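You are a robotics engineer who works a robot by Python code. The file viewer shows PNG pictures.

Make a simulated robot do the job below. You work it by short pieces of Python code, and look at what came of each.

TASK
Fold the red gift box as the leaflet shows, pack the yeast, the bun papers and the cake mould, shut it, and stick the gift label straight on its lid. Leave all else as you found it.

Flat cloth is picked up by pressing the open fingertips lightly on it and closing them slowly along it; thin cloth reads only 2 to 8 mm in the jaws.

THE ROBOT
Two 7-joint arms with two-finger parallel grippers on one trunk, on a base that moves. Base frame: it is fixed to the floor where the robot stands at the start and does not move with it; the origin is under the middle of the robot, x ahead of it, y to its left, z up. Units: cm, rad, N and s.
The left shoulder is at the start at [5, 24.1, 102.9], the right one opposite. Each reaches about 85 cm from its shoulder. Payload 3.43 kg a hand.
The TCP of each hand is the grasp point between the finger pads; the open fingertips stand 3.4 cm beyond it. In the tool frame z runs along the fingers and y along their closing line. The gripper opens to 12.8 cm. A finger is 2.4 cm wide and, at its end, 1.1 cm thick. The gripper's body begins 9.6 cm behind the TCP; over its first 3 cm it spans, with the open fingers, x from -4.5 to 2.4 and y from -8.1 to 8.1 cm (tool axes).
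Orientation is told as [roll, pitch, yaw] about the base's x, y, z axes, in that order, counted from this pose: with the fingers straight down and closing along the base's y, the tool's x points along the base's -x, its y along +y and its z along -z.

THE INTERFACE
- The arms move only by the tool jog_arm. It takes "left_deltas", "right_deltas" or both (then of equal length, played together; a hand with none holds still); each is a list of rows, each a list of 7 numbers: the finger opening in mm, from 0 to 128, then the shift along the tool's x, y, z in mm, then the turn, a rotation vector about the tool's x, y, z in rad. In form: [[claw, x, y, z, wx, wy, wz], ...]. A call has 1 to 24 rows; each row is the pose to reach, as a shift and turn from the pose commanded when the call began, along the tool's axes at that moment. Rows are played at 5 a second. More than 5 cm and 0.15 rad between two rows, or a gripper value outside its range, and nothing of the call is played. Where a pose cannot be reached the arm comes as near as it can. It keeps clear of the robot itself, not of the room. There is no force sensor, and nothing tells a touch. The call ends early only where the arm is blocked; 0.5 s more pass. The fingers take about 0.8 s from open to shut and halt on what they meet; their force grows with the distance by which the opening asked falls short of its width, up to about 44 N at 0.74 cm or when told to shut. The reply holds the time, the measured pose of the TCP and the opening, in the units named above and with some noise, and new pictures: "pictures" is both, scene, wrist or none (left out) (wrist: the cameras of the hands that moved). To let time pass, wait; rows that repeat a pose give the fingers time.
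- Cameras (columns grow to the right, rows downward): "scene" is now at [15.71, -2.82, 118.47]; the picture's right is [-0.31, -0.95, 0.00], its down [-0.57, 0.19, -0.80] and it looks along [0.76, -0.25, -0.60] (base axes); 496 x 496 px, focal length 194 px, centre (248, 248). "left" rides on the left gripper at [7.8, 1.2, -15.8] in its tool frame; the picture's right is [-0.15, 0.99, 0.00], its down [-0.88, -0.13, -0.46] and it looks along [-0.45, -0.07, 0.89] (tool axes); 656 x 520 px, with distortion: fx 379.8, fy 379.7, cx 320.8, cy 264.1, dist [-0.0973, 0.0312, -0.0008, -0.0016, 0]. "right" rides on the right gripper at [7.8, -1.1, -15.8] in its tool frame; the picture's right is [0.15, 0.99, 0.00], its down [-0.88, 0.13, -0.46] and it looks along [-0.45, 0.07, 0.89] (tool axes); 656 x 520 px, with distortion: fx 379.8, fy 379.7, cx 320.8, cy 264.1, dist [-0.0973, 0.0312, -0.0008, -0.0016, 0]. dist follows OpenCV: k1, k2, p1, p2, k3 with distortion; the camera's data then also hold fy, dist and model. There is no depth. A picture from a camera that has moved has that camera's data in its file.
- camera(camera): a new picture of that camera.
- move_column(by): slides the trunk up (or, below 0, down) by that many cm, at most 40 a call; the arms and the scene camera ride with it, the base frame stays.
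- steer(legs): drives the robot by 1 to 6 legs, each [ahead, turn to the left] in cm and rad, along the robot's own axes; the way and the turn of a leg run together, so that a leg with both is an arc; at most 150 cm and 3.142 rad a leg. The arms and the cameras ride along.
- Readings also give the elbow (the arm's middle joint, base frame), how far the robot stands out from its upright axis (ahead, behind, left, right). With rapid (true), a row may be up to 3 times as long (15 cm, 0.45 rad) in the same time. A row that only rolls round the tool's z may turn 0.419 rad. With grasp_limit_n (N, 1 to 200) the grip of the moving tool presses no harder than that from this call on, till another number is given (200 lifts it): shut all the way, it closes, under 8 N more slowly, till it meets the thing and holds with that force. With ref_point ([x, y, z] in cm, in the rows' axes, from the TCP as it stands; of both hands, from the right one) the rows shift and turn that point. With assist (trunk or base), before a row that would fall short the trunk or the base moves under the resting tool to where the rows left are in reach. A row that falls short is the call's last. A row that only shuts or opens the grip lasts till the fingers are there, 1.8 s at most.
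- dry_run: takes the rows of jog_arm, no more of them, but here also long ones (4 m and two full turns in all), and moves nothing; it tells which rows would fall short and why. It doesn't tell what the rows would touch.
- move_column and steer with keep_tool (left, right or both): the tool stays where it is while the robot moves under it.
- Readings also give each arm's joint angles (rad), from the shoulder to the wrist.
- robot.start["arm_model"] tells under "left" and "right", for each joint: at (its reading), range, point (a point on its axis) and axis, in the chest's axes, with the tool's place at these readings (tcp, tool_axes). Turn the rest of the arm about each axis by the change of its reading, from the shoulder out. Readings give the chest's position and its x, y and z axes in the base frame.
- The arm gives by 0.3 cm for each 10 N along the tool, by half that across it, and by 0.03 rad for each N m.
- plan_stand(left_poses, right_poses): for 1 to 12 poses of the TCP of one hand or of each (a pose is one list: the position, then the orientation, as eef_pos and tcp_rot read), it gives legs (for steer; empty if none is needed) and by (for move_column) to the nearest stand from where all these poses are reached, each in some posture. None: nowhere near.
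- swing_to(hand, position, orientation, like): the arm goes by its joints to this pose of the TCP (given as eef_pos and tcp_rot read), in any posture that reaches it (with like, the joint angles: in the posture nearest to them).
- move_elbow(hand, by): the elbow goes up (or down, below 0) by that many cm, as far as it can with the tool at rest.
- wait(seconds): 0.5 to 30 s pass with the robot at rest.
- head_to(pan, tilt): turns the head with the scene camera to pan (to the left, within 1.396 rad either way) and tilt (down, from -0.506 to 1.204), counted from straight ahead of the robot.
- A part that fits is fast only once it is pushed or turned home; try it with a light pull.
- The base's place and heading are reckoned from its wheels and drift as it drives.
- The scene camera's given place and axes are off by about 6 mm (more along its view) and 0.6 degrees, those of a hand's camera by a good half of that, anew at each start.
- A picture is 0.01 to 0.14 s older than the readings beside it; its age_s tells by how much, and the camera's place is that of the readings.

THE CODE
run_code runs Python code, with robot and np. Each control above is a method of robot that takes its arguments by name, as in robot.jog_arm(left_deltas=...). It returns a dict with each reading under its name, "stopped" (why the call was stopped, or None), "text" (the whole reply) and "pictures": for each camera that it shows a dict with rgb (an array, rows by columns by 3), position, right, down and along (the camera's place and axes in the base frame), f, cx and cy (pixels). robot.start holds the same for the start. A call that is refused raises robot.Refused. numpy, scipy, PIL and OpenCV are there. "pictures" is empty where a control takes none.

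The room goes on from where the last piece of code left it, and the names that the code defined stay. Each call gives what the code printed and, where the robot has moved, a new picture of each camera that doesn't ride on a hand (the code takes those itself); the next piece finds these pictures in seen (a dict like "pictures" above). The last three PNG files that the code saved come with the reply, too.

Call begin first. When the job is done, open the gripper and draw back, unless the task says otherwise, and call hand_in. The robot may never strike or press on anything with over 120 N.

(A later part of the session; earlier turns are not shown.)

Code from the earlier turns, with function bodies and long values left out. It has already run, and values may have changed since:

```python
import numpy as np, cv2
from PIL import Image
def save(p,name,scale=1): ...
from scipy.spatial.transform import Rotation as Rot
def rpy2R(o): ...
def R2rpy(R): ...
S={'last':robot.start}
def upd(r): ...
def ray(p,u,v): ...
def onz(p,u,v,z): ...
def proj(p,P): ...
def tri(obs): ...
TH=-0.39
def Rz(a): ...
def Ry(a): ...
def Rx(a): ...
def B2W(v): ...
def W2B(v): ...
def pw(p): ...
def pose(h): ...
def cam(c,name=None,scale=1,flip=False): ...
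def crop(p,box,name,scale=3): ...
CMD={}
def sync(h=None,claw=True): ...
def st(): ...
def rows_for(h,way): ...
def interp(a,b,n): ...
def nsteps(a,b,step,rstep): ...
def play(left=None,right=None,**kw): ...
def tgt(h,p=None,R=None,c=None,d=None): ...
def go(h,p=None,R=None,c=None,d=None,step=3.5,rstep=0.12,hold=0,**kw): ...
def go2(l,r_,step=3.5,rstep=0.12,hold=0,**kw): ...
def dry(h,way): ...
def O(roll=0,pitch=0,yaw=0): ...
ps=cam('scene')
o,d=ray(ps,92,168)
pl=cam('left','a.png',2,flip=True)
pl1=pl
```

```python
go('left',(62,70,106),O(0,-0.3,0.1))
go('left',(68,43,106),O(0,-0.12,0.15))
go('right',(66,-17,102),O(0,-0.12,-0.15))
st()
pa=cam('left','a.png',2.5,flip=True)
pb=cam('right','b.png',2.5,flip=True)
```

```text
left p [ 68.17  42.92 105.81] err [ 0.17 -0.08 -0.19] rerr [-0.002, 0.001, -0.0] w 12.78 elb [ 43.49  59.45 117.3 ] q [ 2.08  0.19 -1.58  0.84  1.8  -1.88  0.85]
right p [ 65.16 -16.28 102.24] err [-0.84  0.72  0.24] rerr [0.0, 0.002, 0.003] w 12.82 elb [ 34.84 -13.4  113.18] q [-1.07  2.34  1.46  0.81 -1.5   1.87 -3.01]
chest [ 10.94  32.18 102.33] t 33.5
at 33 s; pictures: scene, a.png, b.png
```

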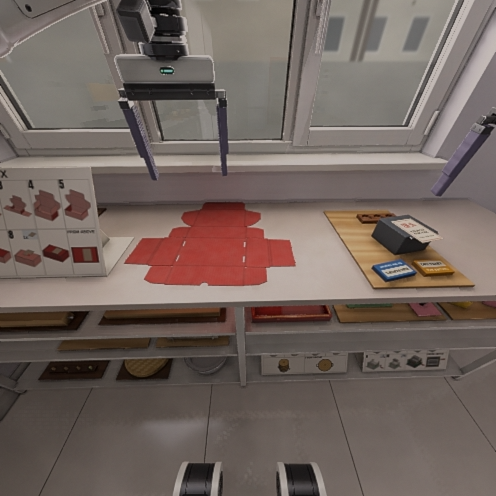

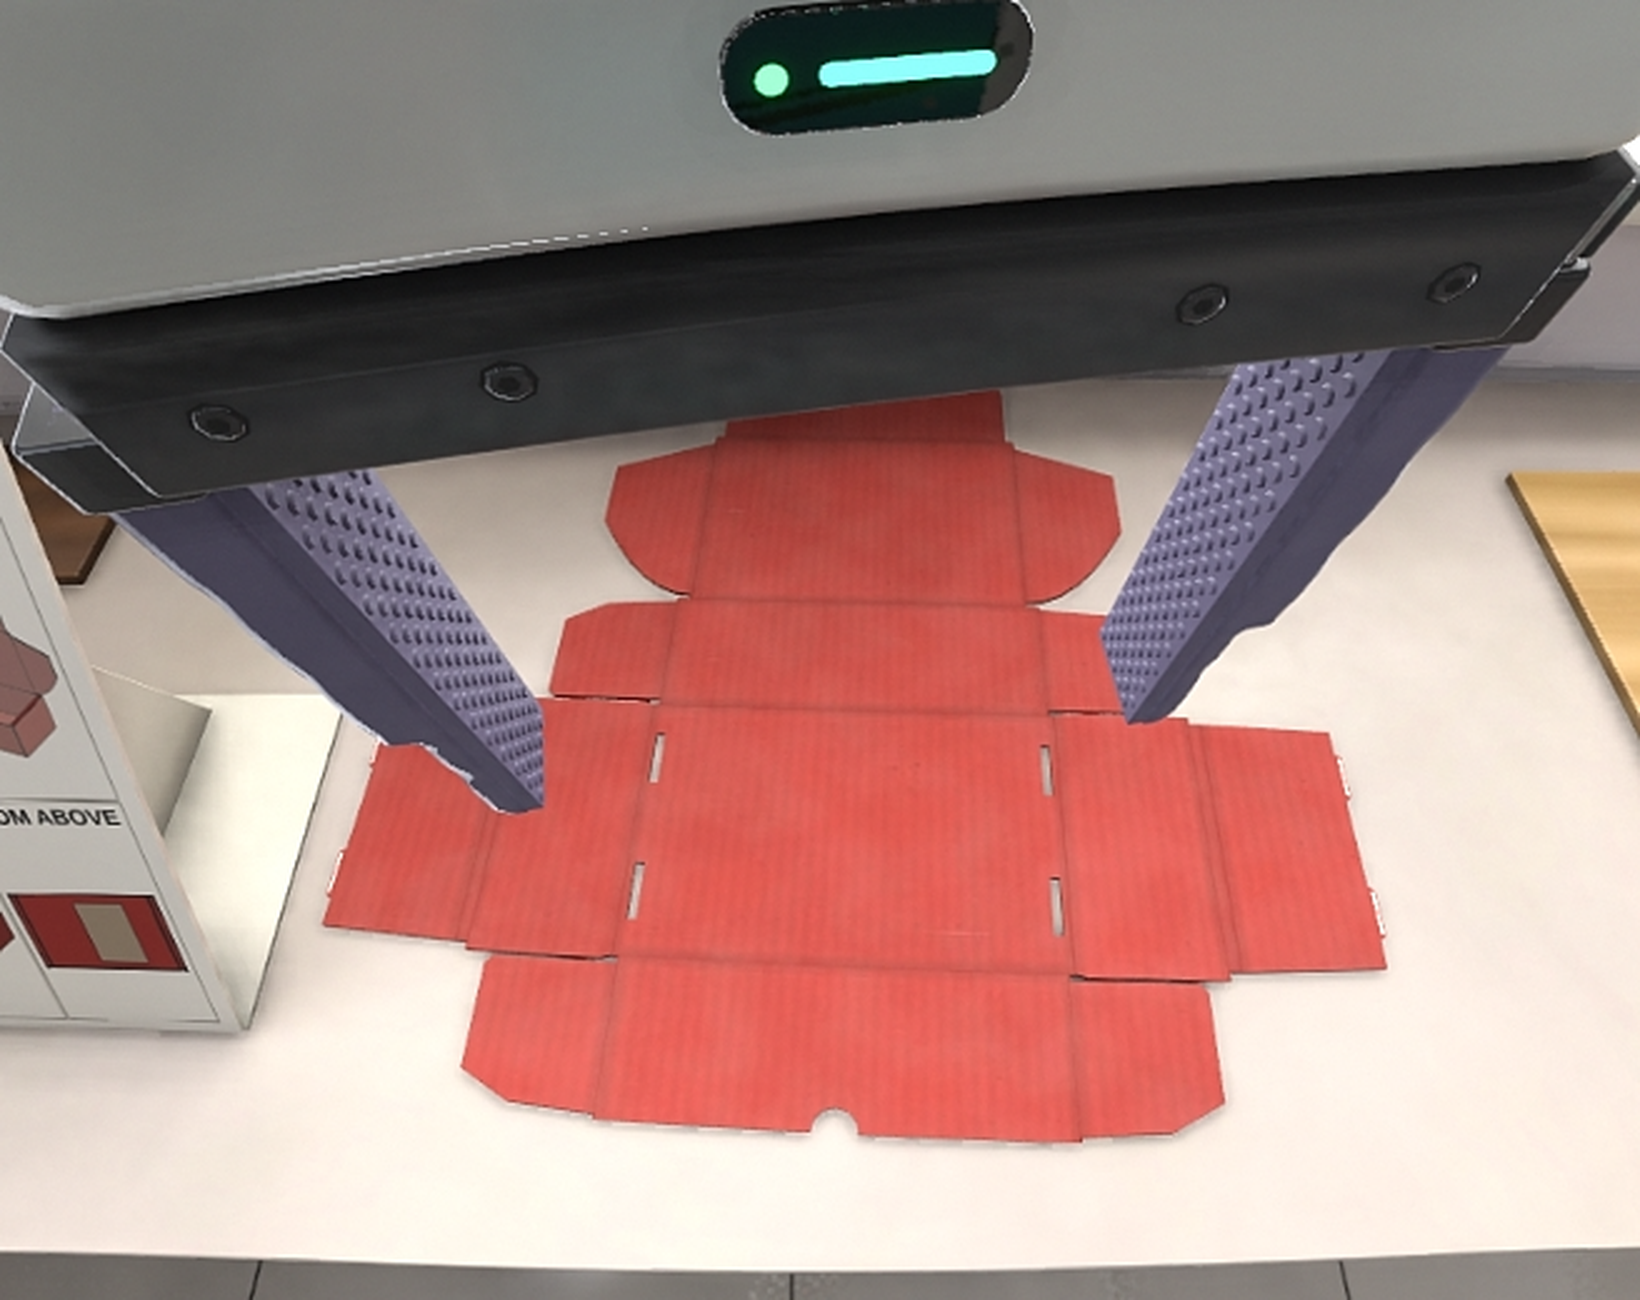

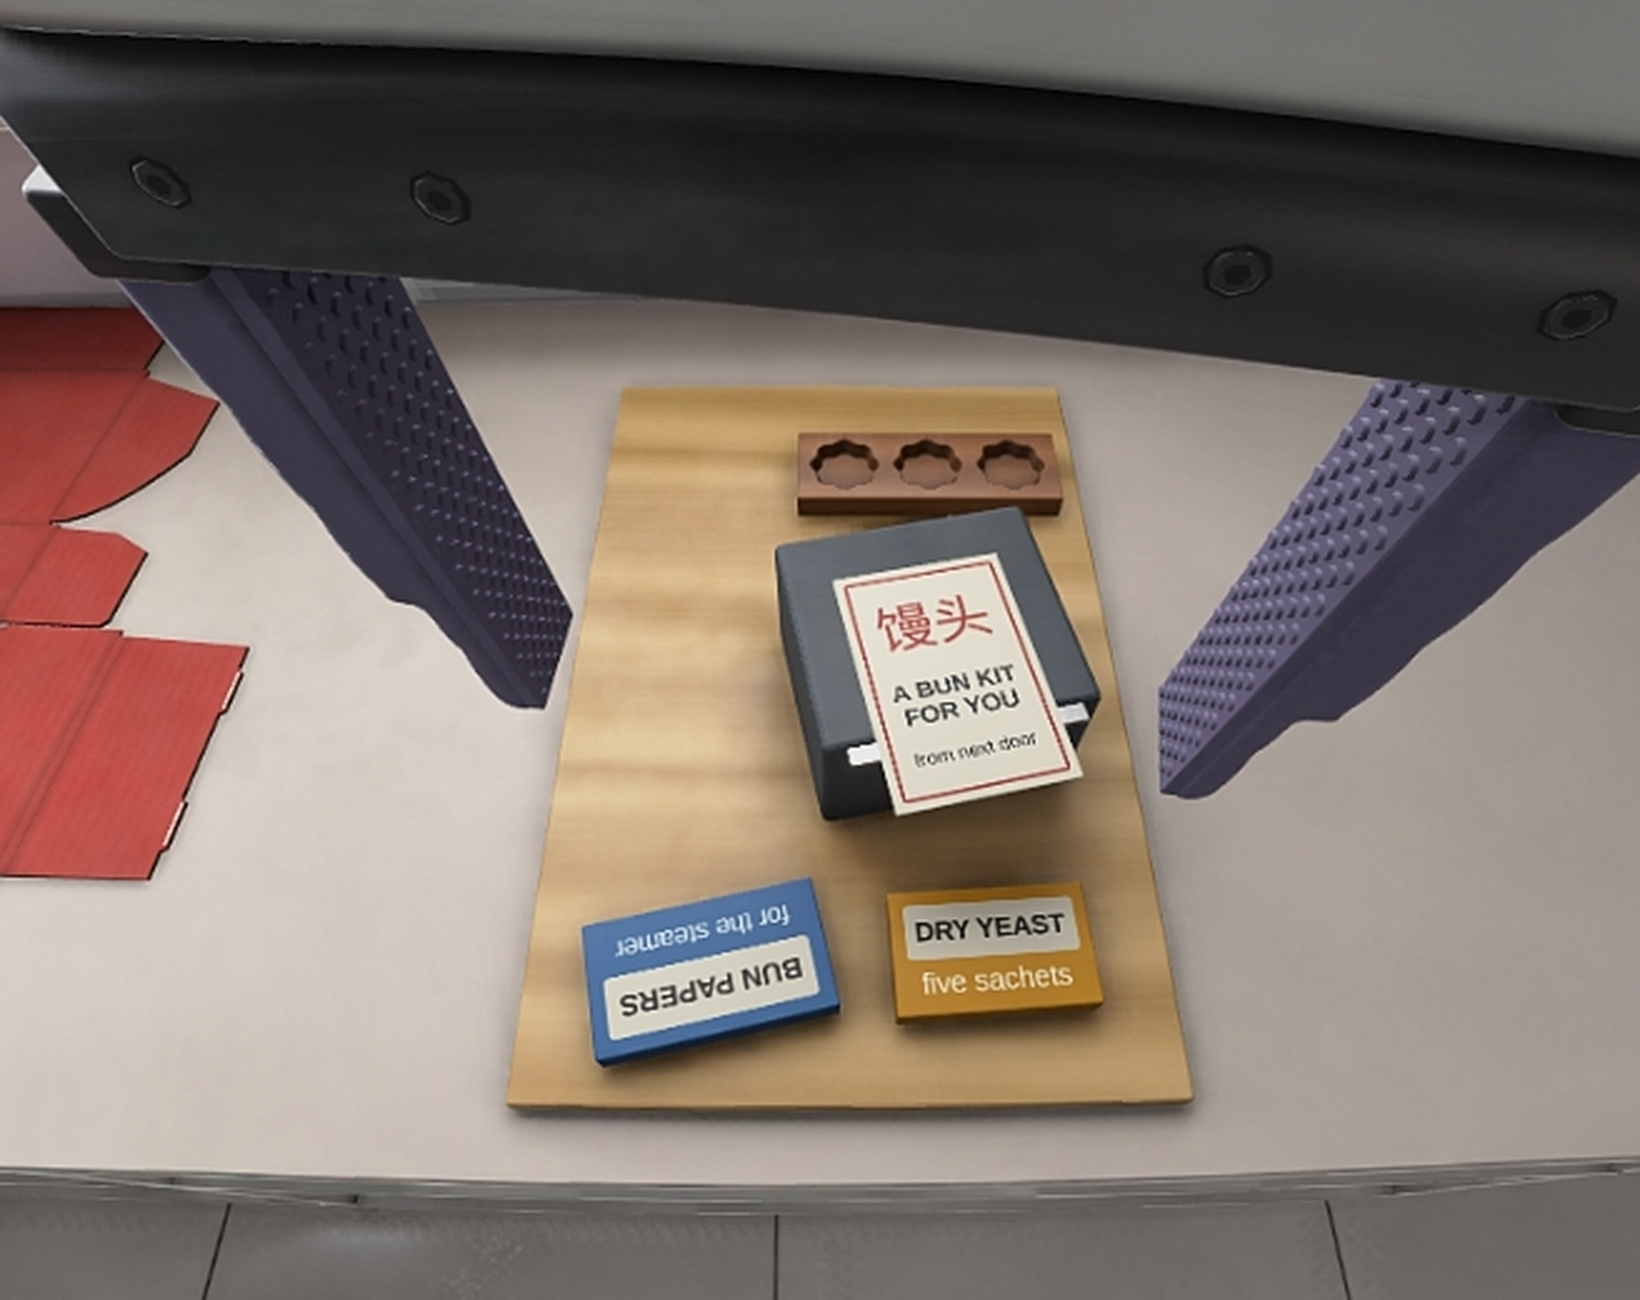

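```python
from PIL import ImageDraw
def ortho(p,z,x0,x1,y0,y1,name=None,s=20,grid=5,lines=None):
    xs=np.arange(x1,x0,-1/s); ys=np.arange(y1,y0,-1/s)
    X,Y=np.meshgrid(xs,ys,indexing='ij')
    P=np.stack([X.ravel(),Y.ravel(),np.full(X.size,z)],1)-p['position']
    x=P@p['right'];y=P@p['down'];zz=P@p['along']; x=x/zz;y=y/zz
    r2=x*x+y*y
    if 'dist' in p:
        k1,k2,p1,p2,k3=p['dist']; f=1+k1*r2+k2*r2*r2
        x,y=x*f+2*p1*x*y+p2*(r2+2*x*x), y*f+p1*(r2+2*y*y)+2*p2*x*y
    u=(x*p['f']+p['cx']).reshape(X.shape).astype(np.float32); v=(y*p.get('fy',p['f'])+p['cy']).reshape(X.shape).astype(np.float32)
    u[zz.reshape(X.shape)<=0]=-10
    img=cv2.remap(p['rgb'],u,v,cv2.INTER_CUBIC)
    im=Image.fromarray(img); d=ImageDraw.Draw(im,'RGBA')
    if grid:
        for gx in np.arange(np.ceil(x0/grid)*grid,x1,grid):
            d.line([(0,(x1-gx)*s),(im.width,(x1-gx)*s)],fill=(0,255,255,70)); d.text((2,(x1-gx)*s),'%g'%gx,fill=(0,0,255,255))
        for gy in np.arange(np.ceil(y0/grid)*grid,y1,grid):
            d.line([((y1-gy)*s,0),((y1-gy)*s,im.height)],fill=(0,255,255,70)); d.text(((y1-gy)*s+2,2),'%g'%gy,fill=(0,0,255,255))
    if lines is not None:
        for L in lines: d.line([((y1-q[1])*s,(x1-q[0])*s) for q in L],fill=(0,255,0,255))
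    if name: im.save(name)
    return img
def fl(u,v,s=2.5): return 655-((u+0.5)/s-0.5),519-((v+0.5)/s-0.5)
sync('right')
print(tri([(pa,*fl(1386,968)),(pb,*fl(150,879))]))
print(tri([(pa,*fl(1329,733)),(pb,*fl(249,647))]))
print(tri([(pa,*fl(1113,477)),(pb,*fl(219,403))]))
ortho(pa,75.2,55,115,10,75,'a.png');
ortho(pb,76,55,110,-40,25,'b.png');
```

```text
(array([70.08, 16.49, 74.02]), array([0.01, 0.01]))
(array([83.17, 15.83, 74.21]), array([0.14, 0.14]))
(array([102.59,  24.94,  74.34]), array([0.19, 0.19]))
at 33 s; pictures: a.png, b.png
```

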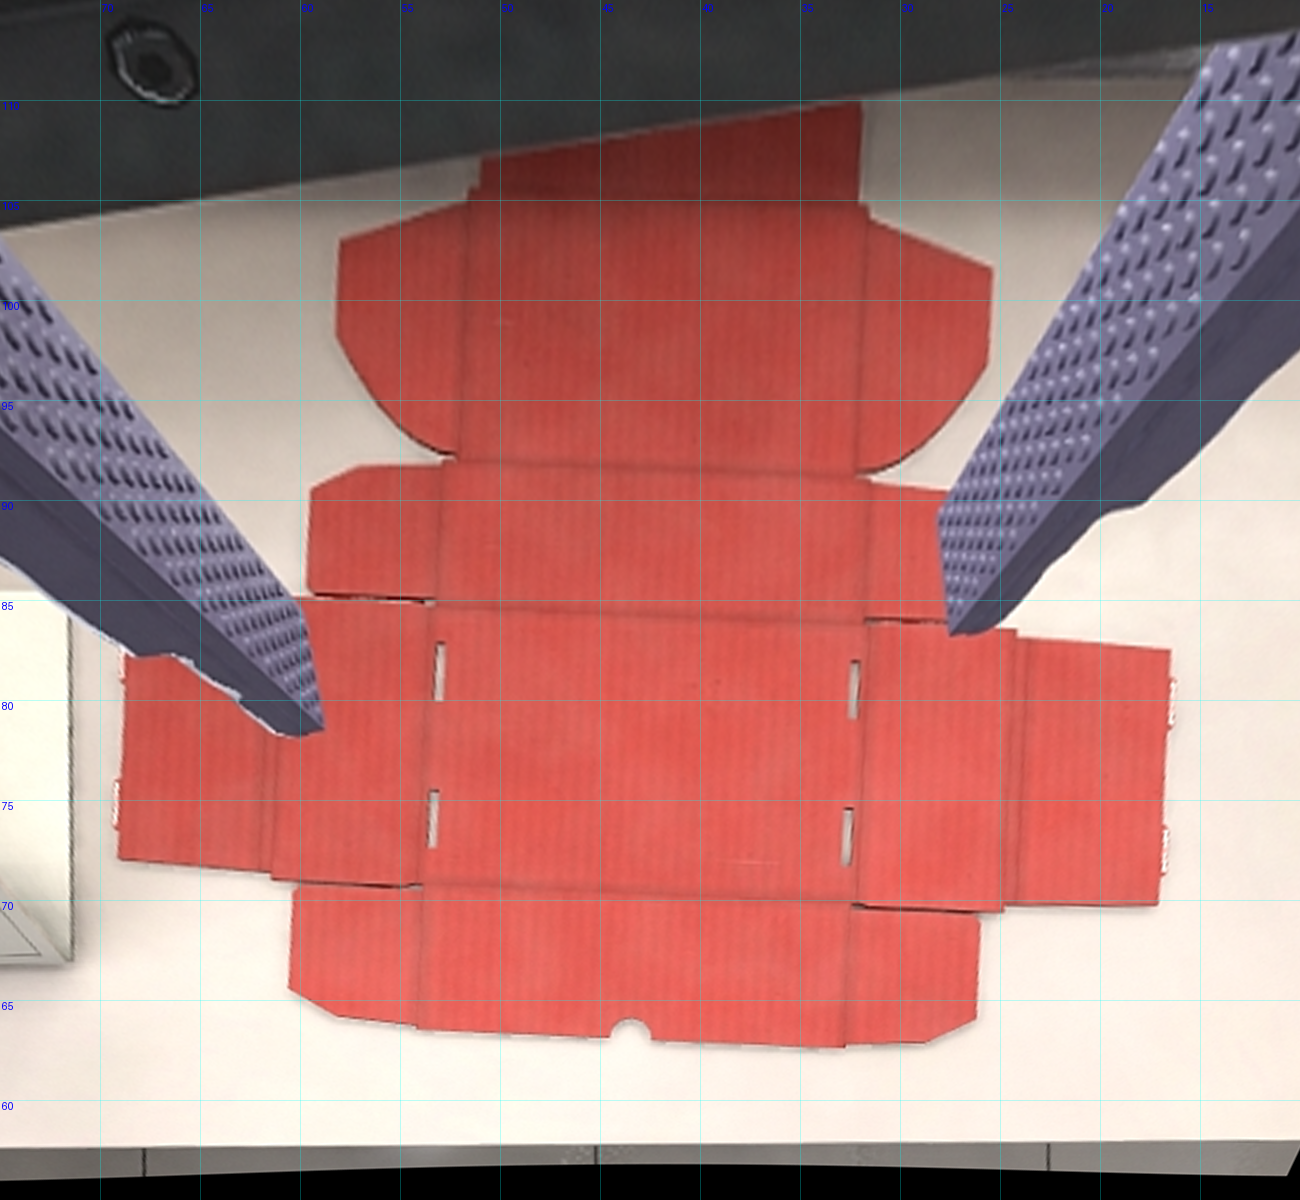

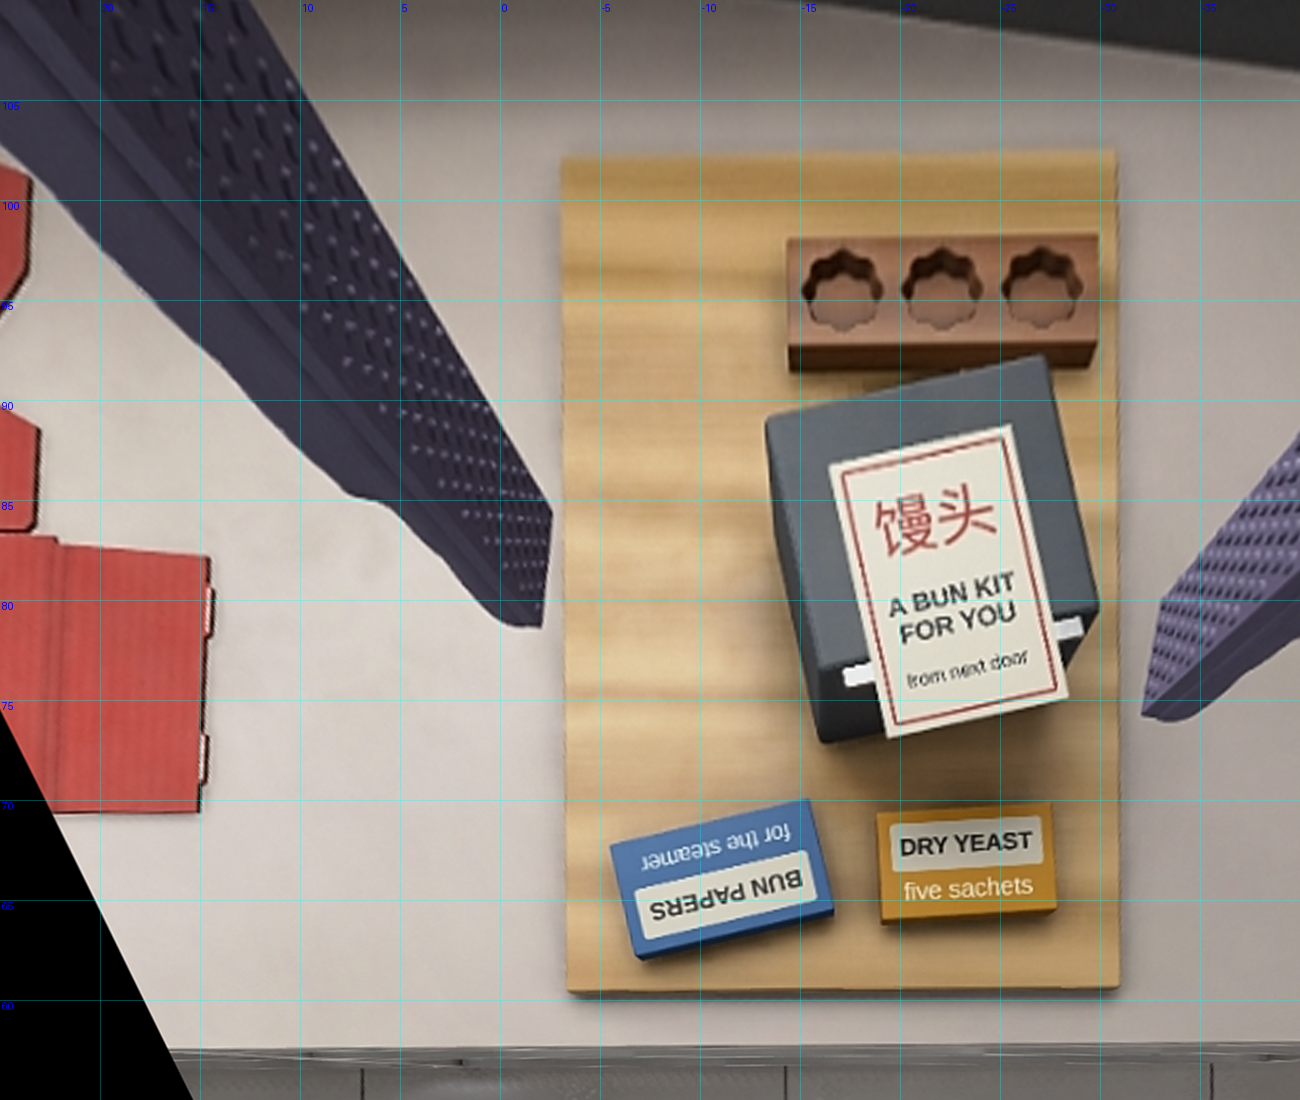

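```python
go('right',(52,5,102),O(0,0,0))
go('left',(55,55,102),O(0,0,0))
r=upd(robot.move_column(by=8)); sync()
r=upd(robot.steer(legs=[[9,0.02]])); sync()
print(r['text'])
r=upd(robot.head_to(pan=0,tilt=0.8))
st()
```

```text
clock: 40.1
left_eef_pos: [79.96, 27.38, 110.27]
left_tcp_rot: [0.0, 0.0, -0.37]
left_gripper_width: 12.78
left_joint angles: [2.196, 0.791, -1.682, 1.621, 2.033, -1.876, 0.904]
left_elbow: [70.19, 53.86, 123.81]
right_eef_pos: [59.09, -18.36, 109.64]
right_tcp_rot: [0.002, 0.002, -0.374]
right_gripper_width: 12.82
right_joint angles: [-0.709, 2.307, 1.145, 1.689, -0.991, 1.752, -2.379]
right_elbow: [31.36, -28.11, 127.12]
trunk travel left (down, up): [-27.6, 12.5]
robot x, y, heading: [30.29, 21.98, -0.403]
stands out: [48.3, 28.0, 51.3, 53.0]
chest position: [30.59, 21.93, 110.47]
chest axes: [[0.9219, -0.3874, -0.0003], [0.3874, 0.9219, 0.0], [0.0003, -0.0001, 1.0]]
head pan, tilt: [-0.002, 0.7]
left p [ 63.56  55.74 110.29] err [0.01 0.02 0.02] rerr [0.0, 0.0, 0.0] w 12.78 elb [ 44.44  76.5  123.81] q [ 2.2   0.79 -1.68  1.62  2.04 -1.88  0.9 ]
right p [ 61.66   5.47 109.66] err [ 0.03 -0.01  0.02] rerr [0.0, 0.0, 0.0] w 12.82 elb [ 39.68 -14.06 126.71] q [-0.71  2.31  1.15  1.69 -0.99  1.75 -2.38]
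chest [ 19.98  31.91 110.47] t 41.2
at 41 s; pictures: scene
```

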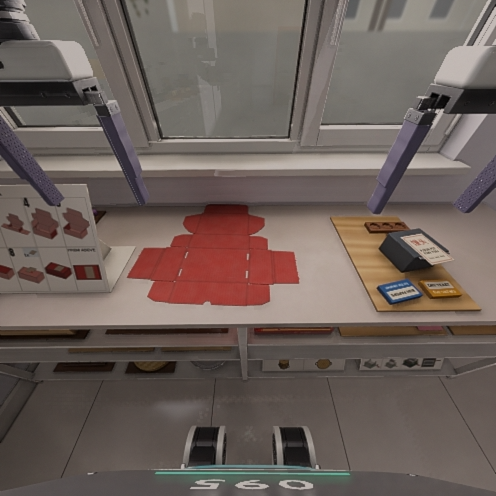

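```python
def q(h): return np.array(S['last'][h+'_joint angles'])
def err(h): return pose(h)[0]-CMD[h][0]
go('right',(66,8,84),O(0,0,0),c=0)
st()
for z in (80,78.6,78.2,77.9,77.6,77.3,77.1):
    go('right',(66,8,z),step=1.5)
    print(z,pose('right')[0],err('right'))
    if z<78.5 and err('right')[2]>0.2: break
```

```text
left p [ 63.56  55.73 110.29] err [0.01 0.   0.02] rerr [0.0, 0.0, 0.0] w 12.78 elb [ 44.44  76.5  123.81] q [ 2.2   0.79 -1.68  1.62  2.03 -1.88  0.91]
right p [65.98  7.72 84.04] err [-0.02 -0.28  0.04] rerr [-0.004, -0.001, -0.001] w 0.0 elb [ 46.97 -11.54 120.45] q [-1.1   2.43  0.83  1.79 -1.29  1.11 -2.28]
chest [ 19.97  31.91 110.5 ] t 43.2
80 [65.83  7.79 80.09] [-0.17 -0.21  0.09]
78.6 [66.13  7.67 78.57] [ 0.13 -0.33 -0.03]
78.2 [66.    7.85 78.24] [ 0.   -0.15  0.04]
77.9 [66.06  7.78 77.87] [ 0.06 -0.22 -0.03]
77.6 [66.06  7.97 77.63] [ 0.06 -0.03  0.03]
77.3 [66.    7.91 77.41] [ 0.   -0.09  0.11]
77.1 [66.    7.92 77.41] [-0.   -0.08  0.31]
at 47 s; pictures: scene
```

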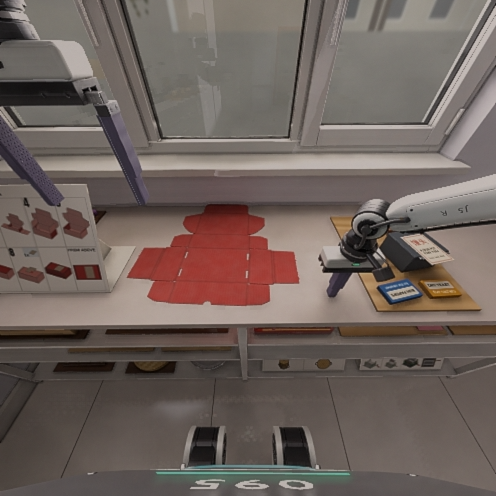

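```python
ZT=74.0
go('right',(66,10,80),O(0,0,0),c=30)
print(dry('left',[((60,40,95),O(0,-0.4,-0.8)),((62,24,86),O(0,-0.8,-1.2))]))
go('right',(68,8,80),O(0,0,0.4),c=30)
go('left',(60,40,95),O(0,-0.4,-0.8))
go('left',(60,26,86),O(0,-0.8,-1.1))
st()
pl=cam('left','a.png',2.5,flip=True)
```

```text
every row is in reach
left p [59.94 26.05 85.9 ] err [-0.06  0.05 -0.1 ] rerr [-0.003, -0.003, 0.0] w 12.78 elb [ 52.22  70.84 107.71] q [ 1.46  0.57 -1.78  2.17  0.78 -0.76  0.82]
right p [67.97  8.03 80.01] err [-0.03  0.03  0.01] rerr [-0.001, -0.0, 0.0] w 3.0 elb [ 49.29  -9.3  119.57] q [-1.18  2.52  0.75  1.67 -1.26  0.99 -2.72]
chest [ 19.87  32.03 110.93] t 53.1
at 53 s; pictures: scene, a.png
```

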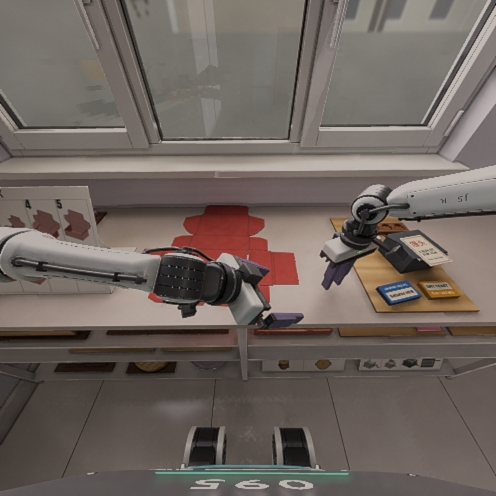

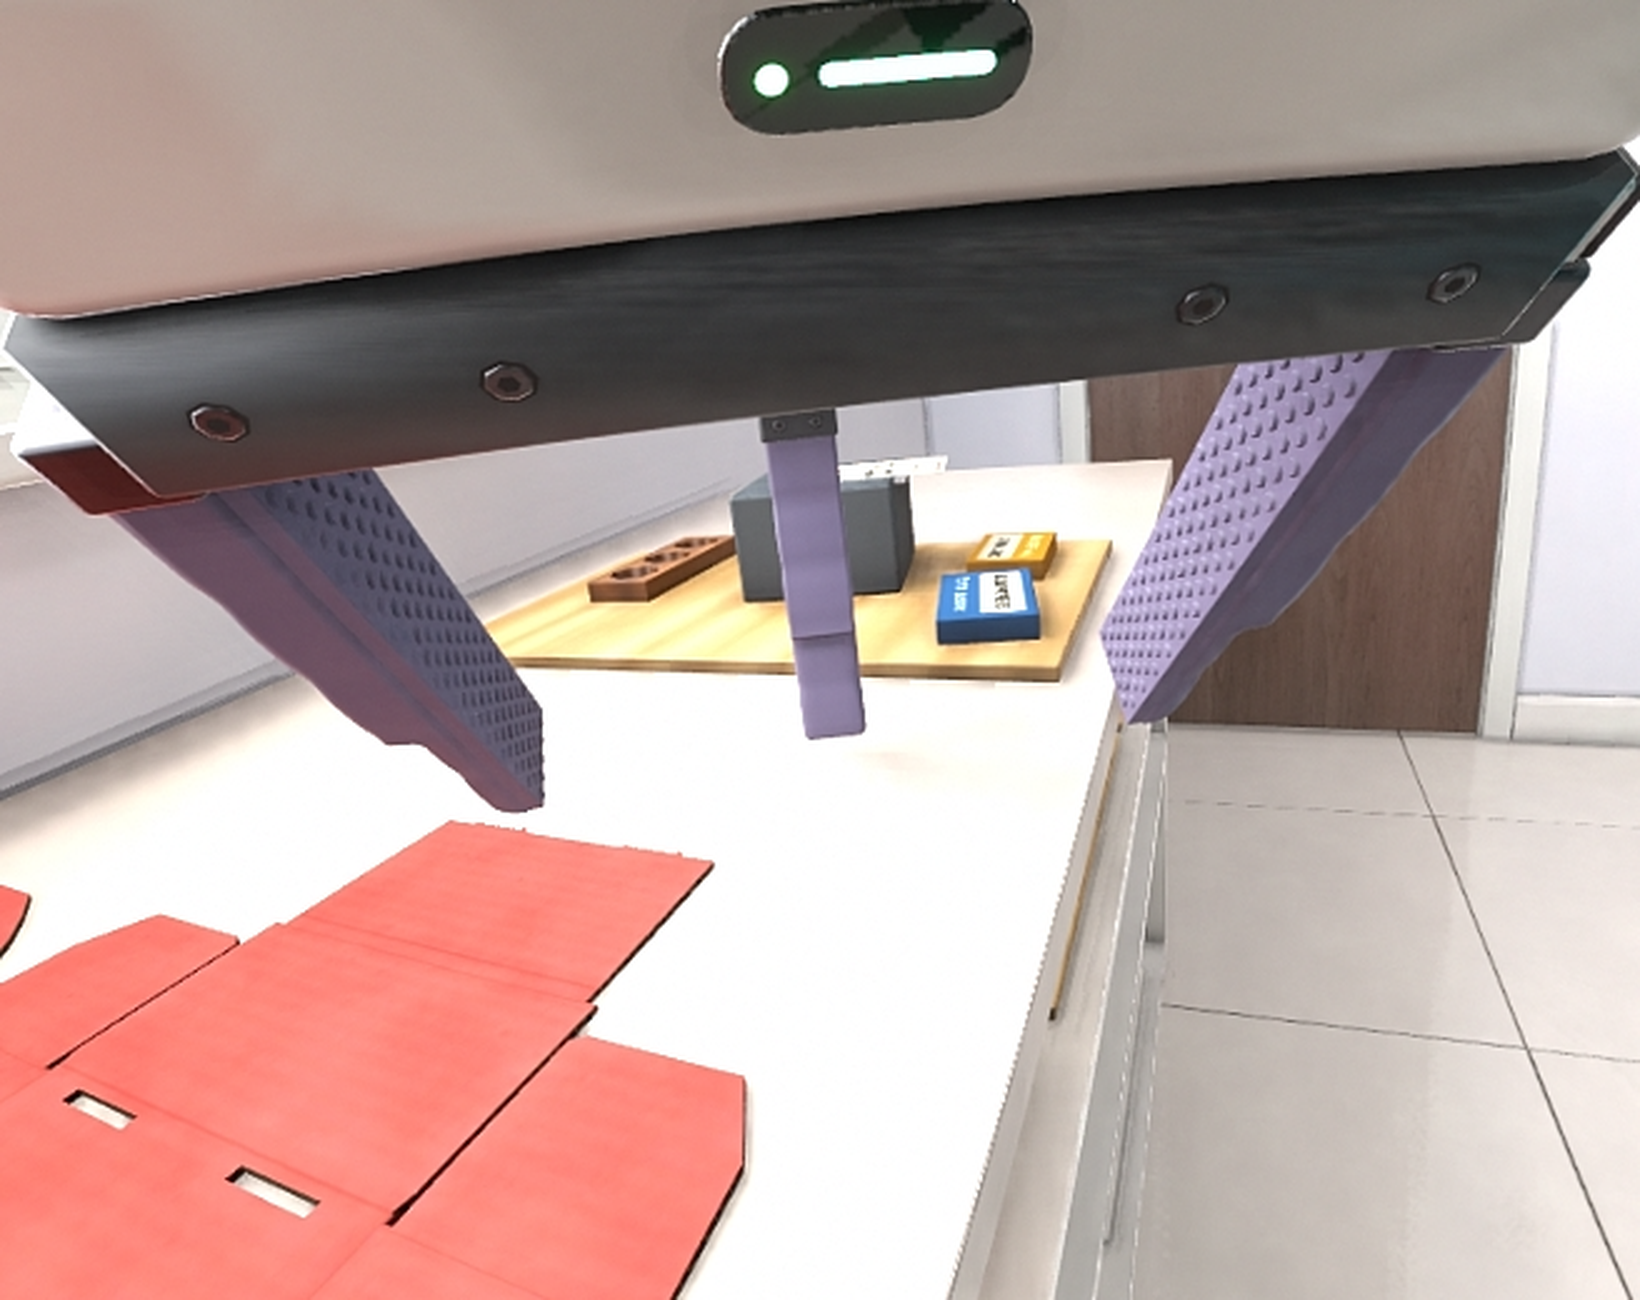

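```python
go('right',(68,8,80),O(0,0,-1.1),c=30)
st()
pl=cam('left'); 
u=proj(pl,[pose('right')[0]])[0]; print(u)
im=Image.fromarray(pl['rgb']).rotate(180).crop((250,150,410,320)).resize((960,1020),Image.BICUBIC); im.save('a.png')
def warp_plane(p,o,ex,ey,a0,a1,b0,b1,name=None,s=40,grid=1):
    # image right = ex, image down = ey
    A,B=np.meshgrid(np.arange(a0,a1,1/s),np.arange(b0,b1,1/s))
    P=np.array(o)+A.reshape(-1,1)*np.array(ex)+B.reshape(-1,1)*np.array(ey)
    uv=proj(p,P).astype(np.float32)
    img=cv2.remap(p['rgb'],uv[:,0].reshape(A.shape),uv[:,1].reshape(A.shape),cv2.INTER_CUBIC)
    im=Image.fromarray(img); d=ImageDraw.Draw(im,'RGBA')
    if grid:
        for g in np.arange(np.ceil(a0/grid)*grid,a1,grid): d.line([((g-a0)*s,0),((g-a0)*s,im.height)],fill=(0,200,255,80)); d.text(((g-a0)*s+2,2),'%g'%g,fill=(0,0,255,255))
        for g in np.arange(np.ceil(b0/grid)*grid,b1,grid): d.line([(0,(g-b0)*s),(im.width,(g-b0)*s)],fill=(0,200,255,80)); d.text((2,(g-b0)*s),'%g'%g,fill=(0,0,255,255))
    if name: im.save(name)
    return img
p,R=pose('right')
warp_plane(pl,p+1.2*R[:,0],-R[:,1],R[:,2],-7,7,-11,5,'b.png',s=60);
```

```text
left p [59.96 26.04 85.91] err [-0.04  0.04 -0.09] rerr [-0.001, -0.003, 0.002] w 12.78 elb [ 52.2   71.12 107.49] q [ 1.46  0.57 -1.78  2.17  0.78 -0.76  0.82]
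right p [68.04  7.92 80.01] err [ 0.04 -0.08  0.01] rerr [-0.001, 0.0, -0.001] w 3.0 elb [ 49.68  -8.34 120.76] q [-1.14  2.56  0.68  1.67 -1.2   0.94 -1.24]
chest [ 19.89  31.99 110.98] t 56.1
[325.12 262.75]
at 56 s; pictures: scene, a.png, b.png
```

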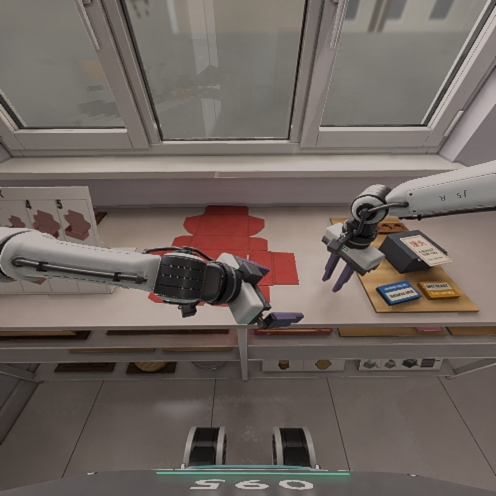

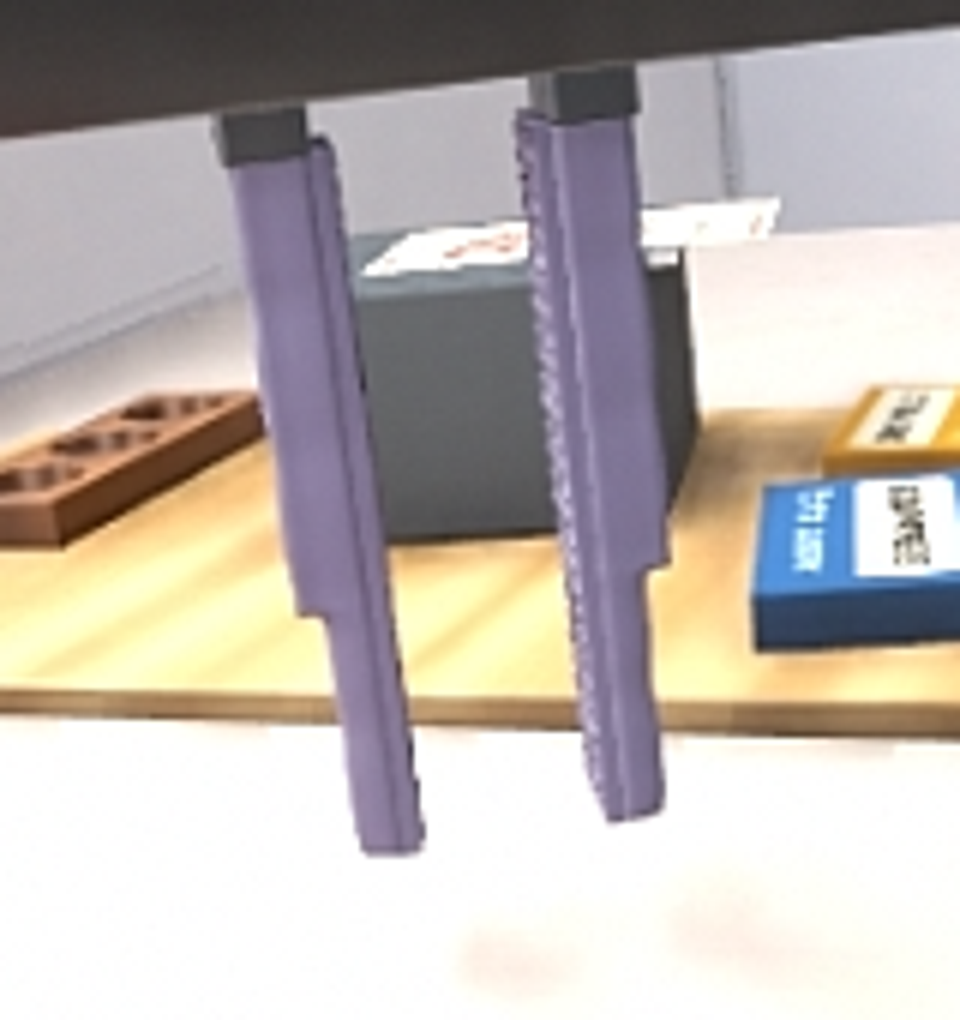

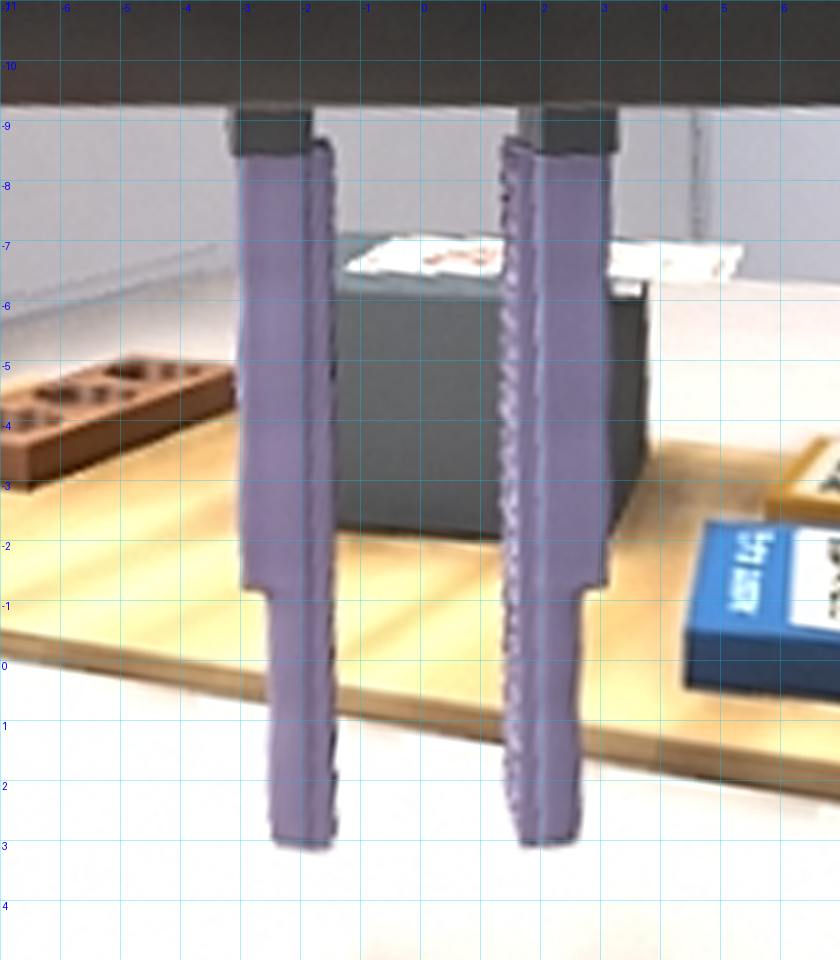

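```python
views=[]
def snap(h):
    robot.wait(seconds=0.6) if False else None
    r=upd(robot.wait(seconds=0.6))
    p=cam(h); p['name']=h
    if h!='scene': p['tp'],p['tR']=pose(h)
    return p
go('right',(60,0,100),O(0,0,0),c=128)
for P,Rr in [((70,35,96),O(0,-0.4,-0.9)),((80,40,100),O(0,0.0,-0.5)),((74,48,98),O(0.0,0.1,0.3)),((90,44,98),O(0,-0.15,0.0)),((75,42,90),O(-0.4,0.1,-0.2))]:
    go('left',P,Rr); views.append(snap('left')); print(err('left'))
go('left',(58,62,104),O(0,0,0))
views.append(snap('scene'))
for P,Rr in [((72,30,98),O(0,-0.1,0.3)),((80,38,98),O(0,-0.3,0.7)),((74,36,95),O(0.2,0.1,-0.3)),((88,36,96),O(0.1,-0.3,0.0)),((74,34,88),O(0.4,0.0,0.3))]:
    go('right',P,Rr); views.append(snap('right')); print(err('right'))
go('right',(60,5,100),O(0,0,0))
def sheet(ps,name,cols=3,flip=True,s=1):
    ims=[Image.fromarray(p['rgb']).rotate(180) if (flip and p.get('name')!='scene') else Image.fromarray(p['rgb']) for p in ps]
    W,H=656,520; rows=(len(ims)+cols-1)//cols
    out=Image.new('RGB',(W*cols,H*rows))
    for i,im in enumerate(ims): out.paste(im,((i%cols)*W,(i//cols)*H))
    if s!=1: out=out.resize((int(out.width*s),int(out.height*s)),Image.LANCZOS)
    out.save(name)
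sheet(views,'a.png',4,s=0.6)
st()
```

```text
[0.26 0.05 0.05]
[ 0.2   0.16 -0.14]
[-0.05  0.15 -0.13]
[-3.28  0.79 -0.32]
[-3.39 -0.08  0.69]
[ -4.79 -12.04   0.58]
[-12.61 -19.87   0.63]
[-13.44 -16.94   2.06]
[-16.91 -22.98   0.01]
[-17.38 -15.37   3.54]
left p [ 53.88  61.01 105.47] err [-4.12 -0.99  1.47] rerr [-0.01, 0.049, 0.064] w 12.78 elb [ 37.62  83.2  118.82] q [ 2.15  1.15 -1.6   2.04  2.07 -1.92  1.05]
right p [ 33.24   0.67 109.71] err [-26.76  -4.33   9.71] rerr [-0.058, 0.258, -0.546] w 12.8 elb [ 20.25 -20.7  122.04] q [ 0.49  1.94  0.36  2.35 -0.45  2.01 -1.62]
chest [ 19.96  31.99 110.81] t 85.5
at 86 s; pictures: scene, a.png
```

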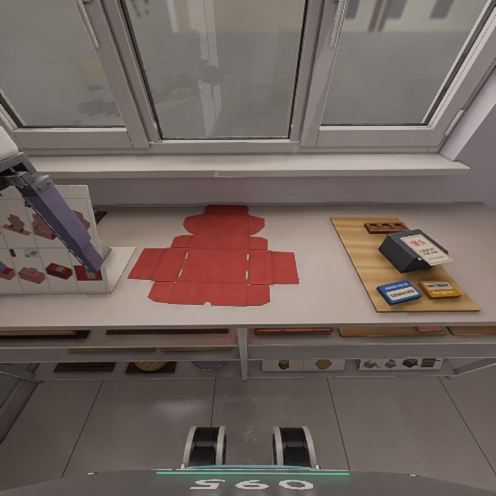

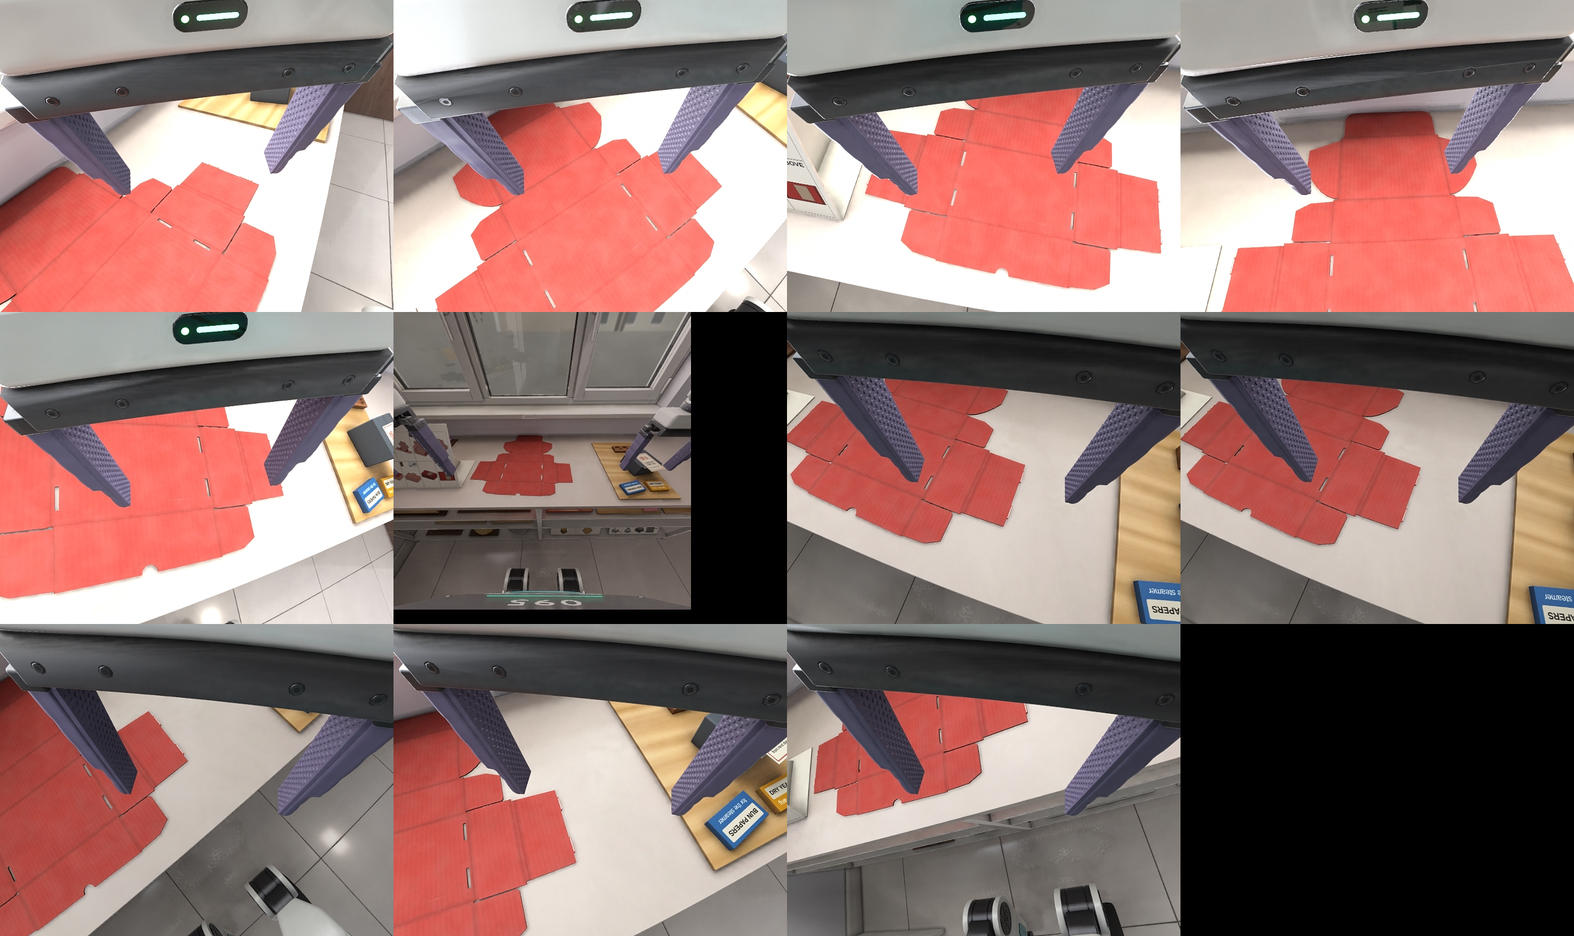

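```python
sync()
print(dry('right',[((72,30,98),O(0,-0.1,0.3))]))
AM=robot.start['arm_model']
def chest():
    r=S['last']; return B2W(r['chest position']), Rz(-TH)@np.array(r['chest axes']).T
def rotm(a,t):
    K=np.array([[0,-a[2],a[1]],[a[2],0,-a[0]],[-a[1],a[0],0]]); return np.eye(3)+np.sin(t)*K+(1-np.cos(t))*K@K
AMn={h:dict(at=np.array(m['at']),rng=np.array(m['range']),pt=np.array(m['point']),ax=np.array([np.array(a)/np.linalg.norm(a) for a in m['axis']]),tcp=np.array(m['tcp']),R=Rot.from_matrix(np.array(m['tool_axes']).T).as_matrix()) for h,m in AM.items()}
def fk(h,qq,ch=None):
    m=AMn[h]; c,Rc=ch or chest()
    R=Rc.copy(); t=c.copy(); pts=[];axs=[]
    for i in range(7):
        p=R@m['pt'][i]+t; a=R@m['ax'][i]; pts.append(p);axs.append(a)
        Q=rotm(a,qq[i]-m['at'][i]); R=Q@R; t=Q@(t-p)+p
    return R@m['tcp']+t, R@m['R'], np.array(pts),np.array(axs)
def ik(h,P,Rt,q0,ch=None,it=60,mid=0.0):
    m=AMn[h]; qq=np.array(q0,float); lo,hi=m['rng'][:,0]+0.02,m['rng'][:,1]-0.02; ch=ch or chest()
    for k in range(it):
        p,R,pts,axs=fk(h,qq,ch)
        e=np.r_[np.array(P)-p,20*Rot.from_matrix(Rt@R.T).as_rotvec()]
        J=np.vstack([np.cross(axs,p-pts).T,20*axs.T])
        n=np.linalg.norm(e)
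        if n<0.02 and (mid==0 or k>it//2): break
        if n>10: e=e*10/n
        Ji=J.T@np.linalg.inv(J@J.T+4*np.eye(6))
        dq=Ji@e
        if mid:
            g=-((qq-(lo+hi)/2)/((hi-lo)/2))**5
            dq+=mid*(np.eye(7)-np.linalg.pinv(J)@J)@g
        qq=np.clip(qq+dq,lo,hi)
    p,R,pts,axs=fk(h,qq,ch)
    return qq,np.linalg.norm(np.r_[np.array(P)-p,20*Rot.from_matrix(Rt@R.T).as_rotvec()]),pts[3]
def margin(h,qq): m=AMn[h]; return float(np.min(np.minimum(qq-m['rng'][:,0],m['rng'][:,1]-qq)))
def sols(h,P,Rt,n=30,ch=None):
    m=AMn[h]; out=[]; rs=np.random.RandomState(0)
    for i in range(n):
        qq,e,el=ik(h,P,Rt,rs.uniform(m['rng'][:,0],m['rng'][:,1]),ch,it=90,mid=0.3)
        if e<0.3 and not any(np.abs(qq-o[0]).max()<0.35 for o in out): out.append((qq,margin(h,qq),el))
    return sorted(out,key=lambda o:-o[1])
for h in ('left','right'): print(fk(h,q(h))[0],pose(h)[0])
for h,P in (('left',(70,38,80)),('right',(70,26,80))):
    for o in sols(h,P,O()): print(h,o)
```

```text
right hand would fall short: row 1 (row 1: joint 1, 2 at its end (1 is at the shoulder); short by 16.9 cm and 0.314 rad; another posture of the arm reaches the last pose; with assist the robot looks for a place from which the rows are in reach)
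[ 53.77  60.96 105.59] [ 53.88  61.01 105.47]
[ 33.28   0.68 109.74] [ 33.24   0.67 109.71]
left (array([ 1.52,  0.32, -1.72,  1.42, -1.6 ,  1.4 , -2.03]), 0.6119639304757267, array([ 55.21,  63.64, 108.89]))
left (array([ 1.22,  0.3 , -1.29,  1.42,  1.21, -1.68,  1.06]), 0.32380745792106436, array([ 53.74,  63.15, 100.93]))
right (array([ 1.52,  0.29, -1.72,  1.4 , -1.59,  1.4 , -2.04]), 0.6120468931408256, array([ 54.9 ,   0.55, 108.87]))
right (array([ 1.24,  0.28, -1.31,  1.4 ,  1.23, -1.67,  1.05]), 0.3397213454995587, array([ 53.53,   0.93, 101.34]))
at 86 s; pictures: scene
```

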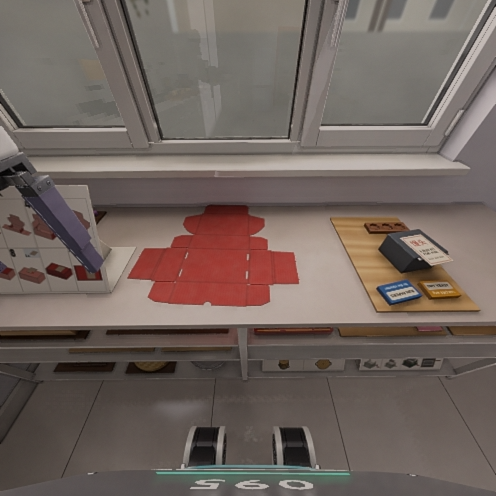

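```python
class Short(Exception): pass
def play(left=None,right=None,tol=1.2,**kw):
    ways={k:list(v) for k,v in (('left',left),('right',right)) if v is not None}
    n=max(len(v) for v in ways.values())
    for k in ways: ways[k]+= [ways[k][-1]]*(n-len(ways[k]))
    i=0
    while i<n:
        j=min(n,i+24)
        while j>i+1 and any(Rot.from_matrix(CMD[k][1].T@w[1]).magnitude()>2.6 for k in ways for w in ways[k][i:j]): j-=1
        args={k+'_deltas':rows_for(k,ways[k][i:j]) for k in ways}
        r=upd(robot.jog_arm(**args,**kw))
        for k in ways: w=ways[k][j-1]; CMD[k]=[np.array(w[0],float),w[1],w[2]]
        extra=[l for l in r['text'].split('\n') if l.split(':')[0] not in KEYS]
        if extra: print('MSG:',extra)
        bad=r['stopped'] or any(('short' in l or 'block' in l) for l in extra) or any(np.linalg.norm(err(k))>tol for k in ways)
        if bad:
            print('STOP',r['stopped'],{k:err(k) for k in ways})
            for k in ways: sync(k)
            raise Short()
        i=j
    return True
KEYS=set(robot.start.keys())
def swing(h,P,Rr,like):
    r=upd(robot.swing_to(hand=h,position=W2B(P).tolist(),orientation=R2rpy(Rz(TH)@Rr).tolist(),like=list(map(float,like))))
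    CMD[h]=[np.array(P,float),Rr,CMD[h][2]]
    print(r['stopped'],[l for l in r['text'].split('\n') if l.split(':')[0] not in KEYS],err(h))
qq,e,el=ik('right',(52,6,102),O(),[1.9,0.8,-1.6,1.8,1.8,-1.8,1.0],mid=0.3); print(qq,e,el)
swing('right',(52,6,102),O(),qq)
st()
```

```text
[ 2.12  1.13 -1.63  2.21  2.02 -1.78  1.11] 4.798328447778379e-05 [ 37.52 -19.41 118.55]
None [] [ 0.    0.02 -0.08]
left p [ 53.86  60.99 105.46] err [-0.02 -0.02 -0.01] rerr [0.0, 0.0, 0.0] w 12.78 elb [ 37.33  83.6  118.79] q [ 2.15  1.15 -1.62  2.05  2.07 -1.9   1.05]
right p [ 52.     6.02 101.92] err [ 0.    0.02 -0.08] rerr [0.002, 0.002, 0.002] w 12.8 elb [ 38.16 -19.58 117.78] q [ 2.03  1.13 -1.54  2.21  2.   -1.8   1.13]
chest [ 19.95  31.85 111.23] t 92.0
at 92 s; pictures: scene
```

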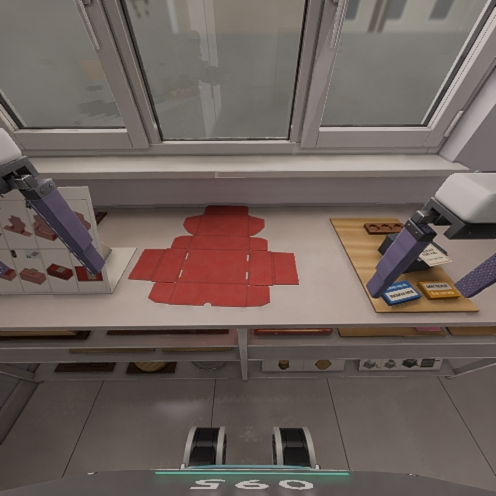

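```python
for P,Rr in [((72,30,96),O(0,-0.1,0.3)),((78,36,94),O(0,-0.3,0.7)),((72,36,90),O(0.2,0.1,-0.3)),((84,34,92),O(0.2,-0.3,0.0))]:
    go('right',P,Rr); views.append(snap('right')); print(err('right'))
go('right',(58,8,98),O(0,0,0))
sheet(views[-4:],'a.png',2,s=1)
ortho(views[3],74.2,80,115,20,65,'b.png',s=30,grid=1);
ortho(views[2],74.2,60,90,12,72,'c.png',s=25,grid=1);
```

```text
MSG: ["right joints allow a turn about the tool's z of: [2.269, -3.665]"]
[-0.14 -0.36 -0.37]
MSG: ["right joints allow a turn about the tool's z of: [2.618, -3.316]"]
[-0.01 -0.23 -0.23]
MSG: ["right joints allow a turn about the tool's z of: [1.745, -4.189]"]
[-0.06 -0.04 -0.16]
MSG: ["right joints allow a turn about the tool's z of: [2.094, -3.84]"]
[ 0.17 -0.13 -0.15]
MSG: ["right joints allow a turn about the tool's z of: [1.92, -4.014]"]
at 105 s; pictures: scene, a.png, b.png, c.png
```

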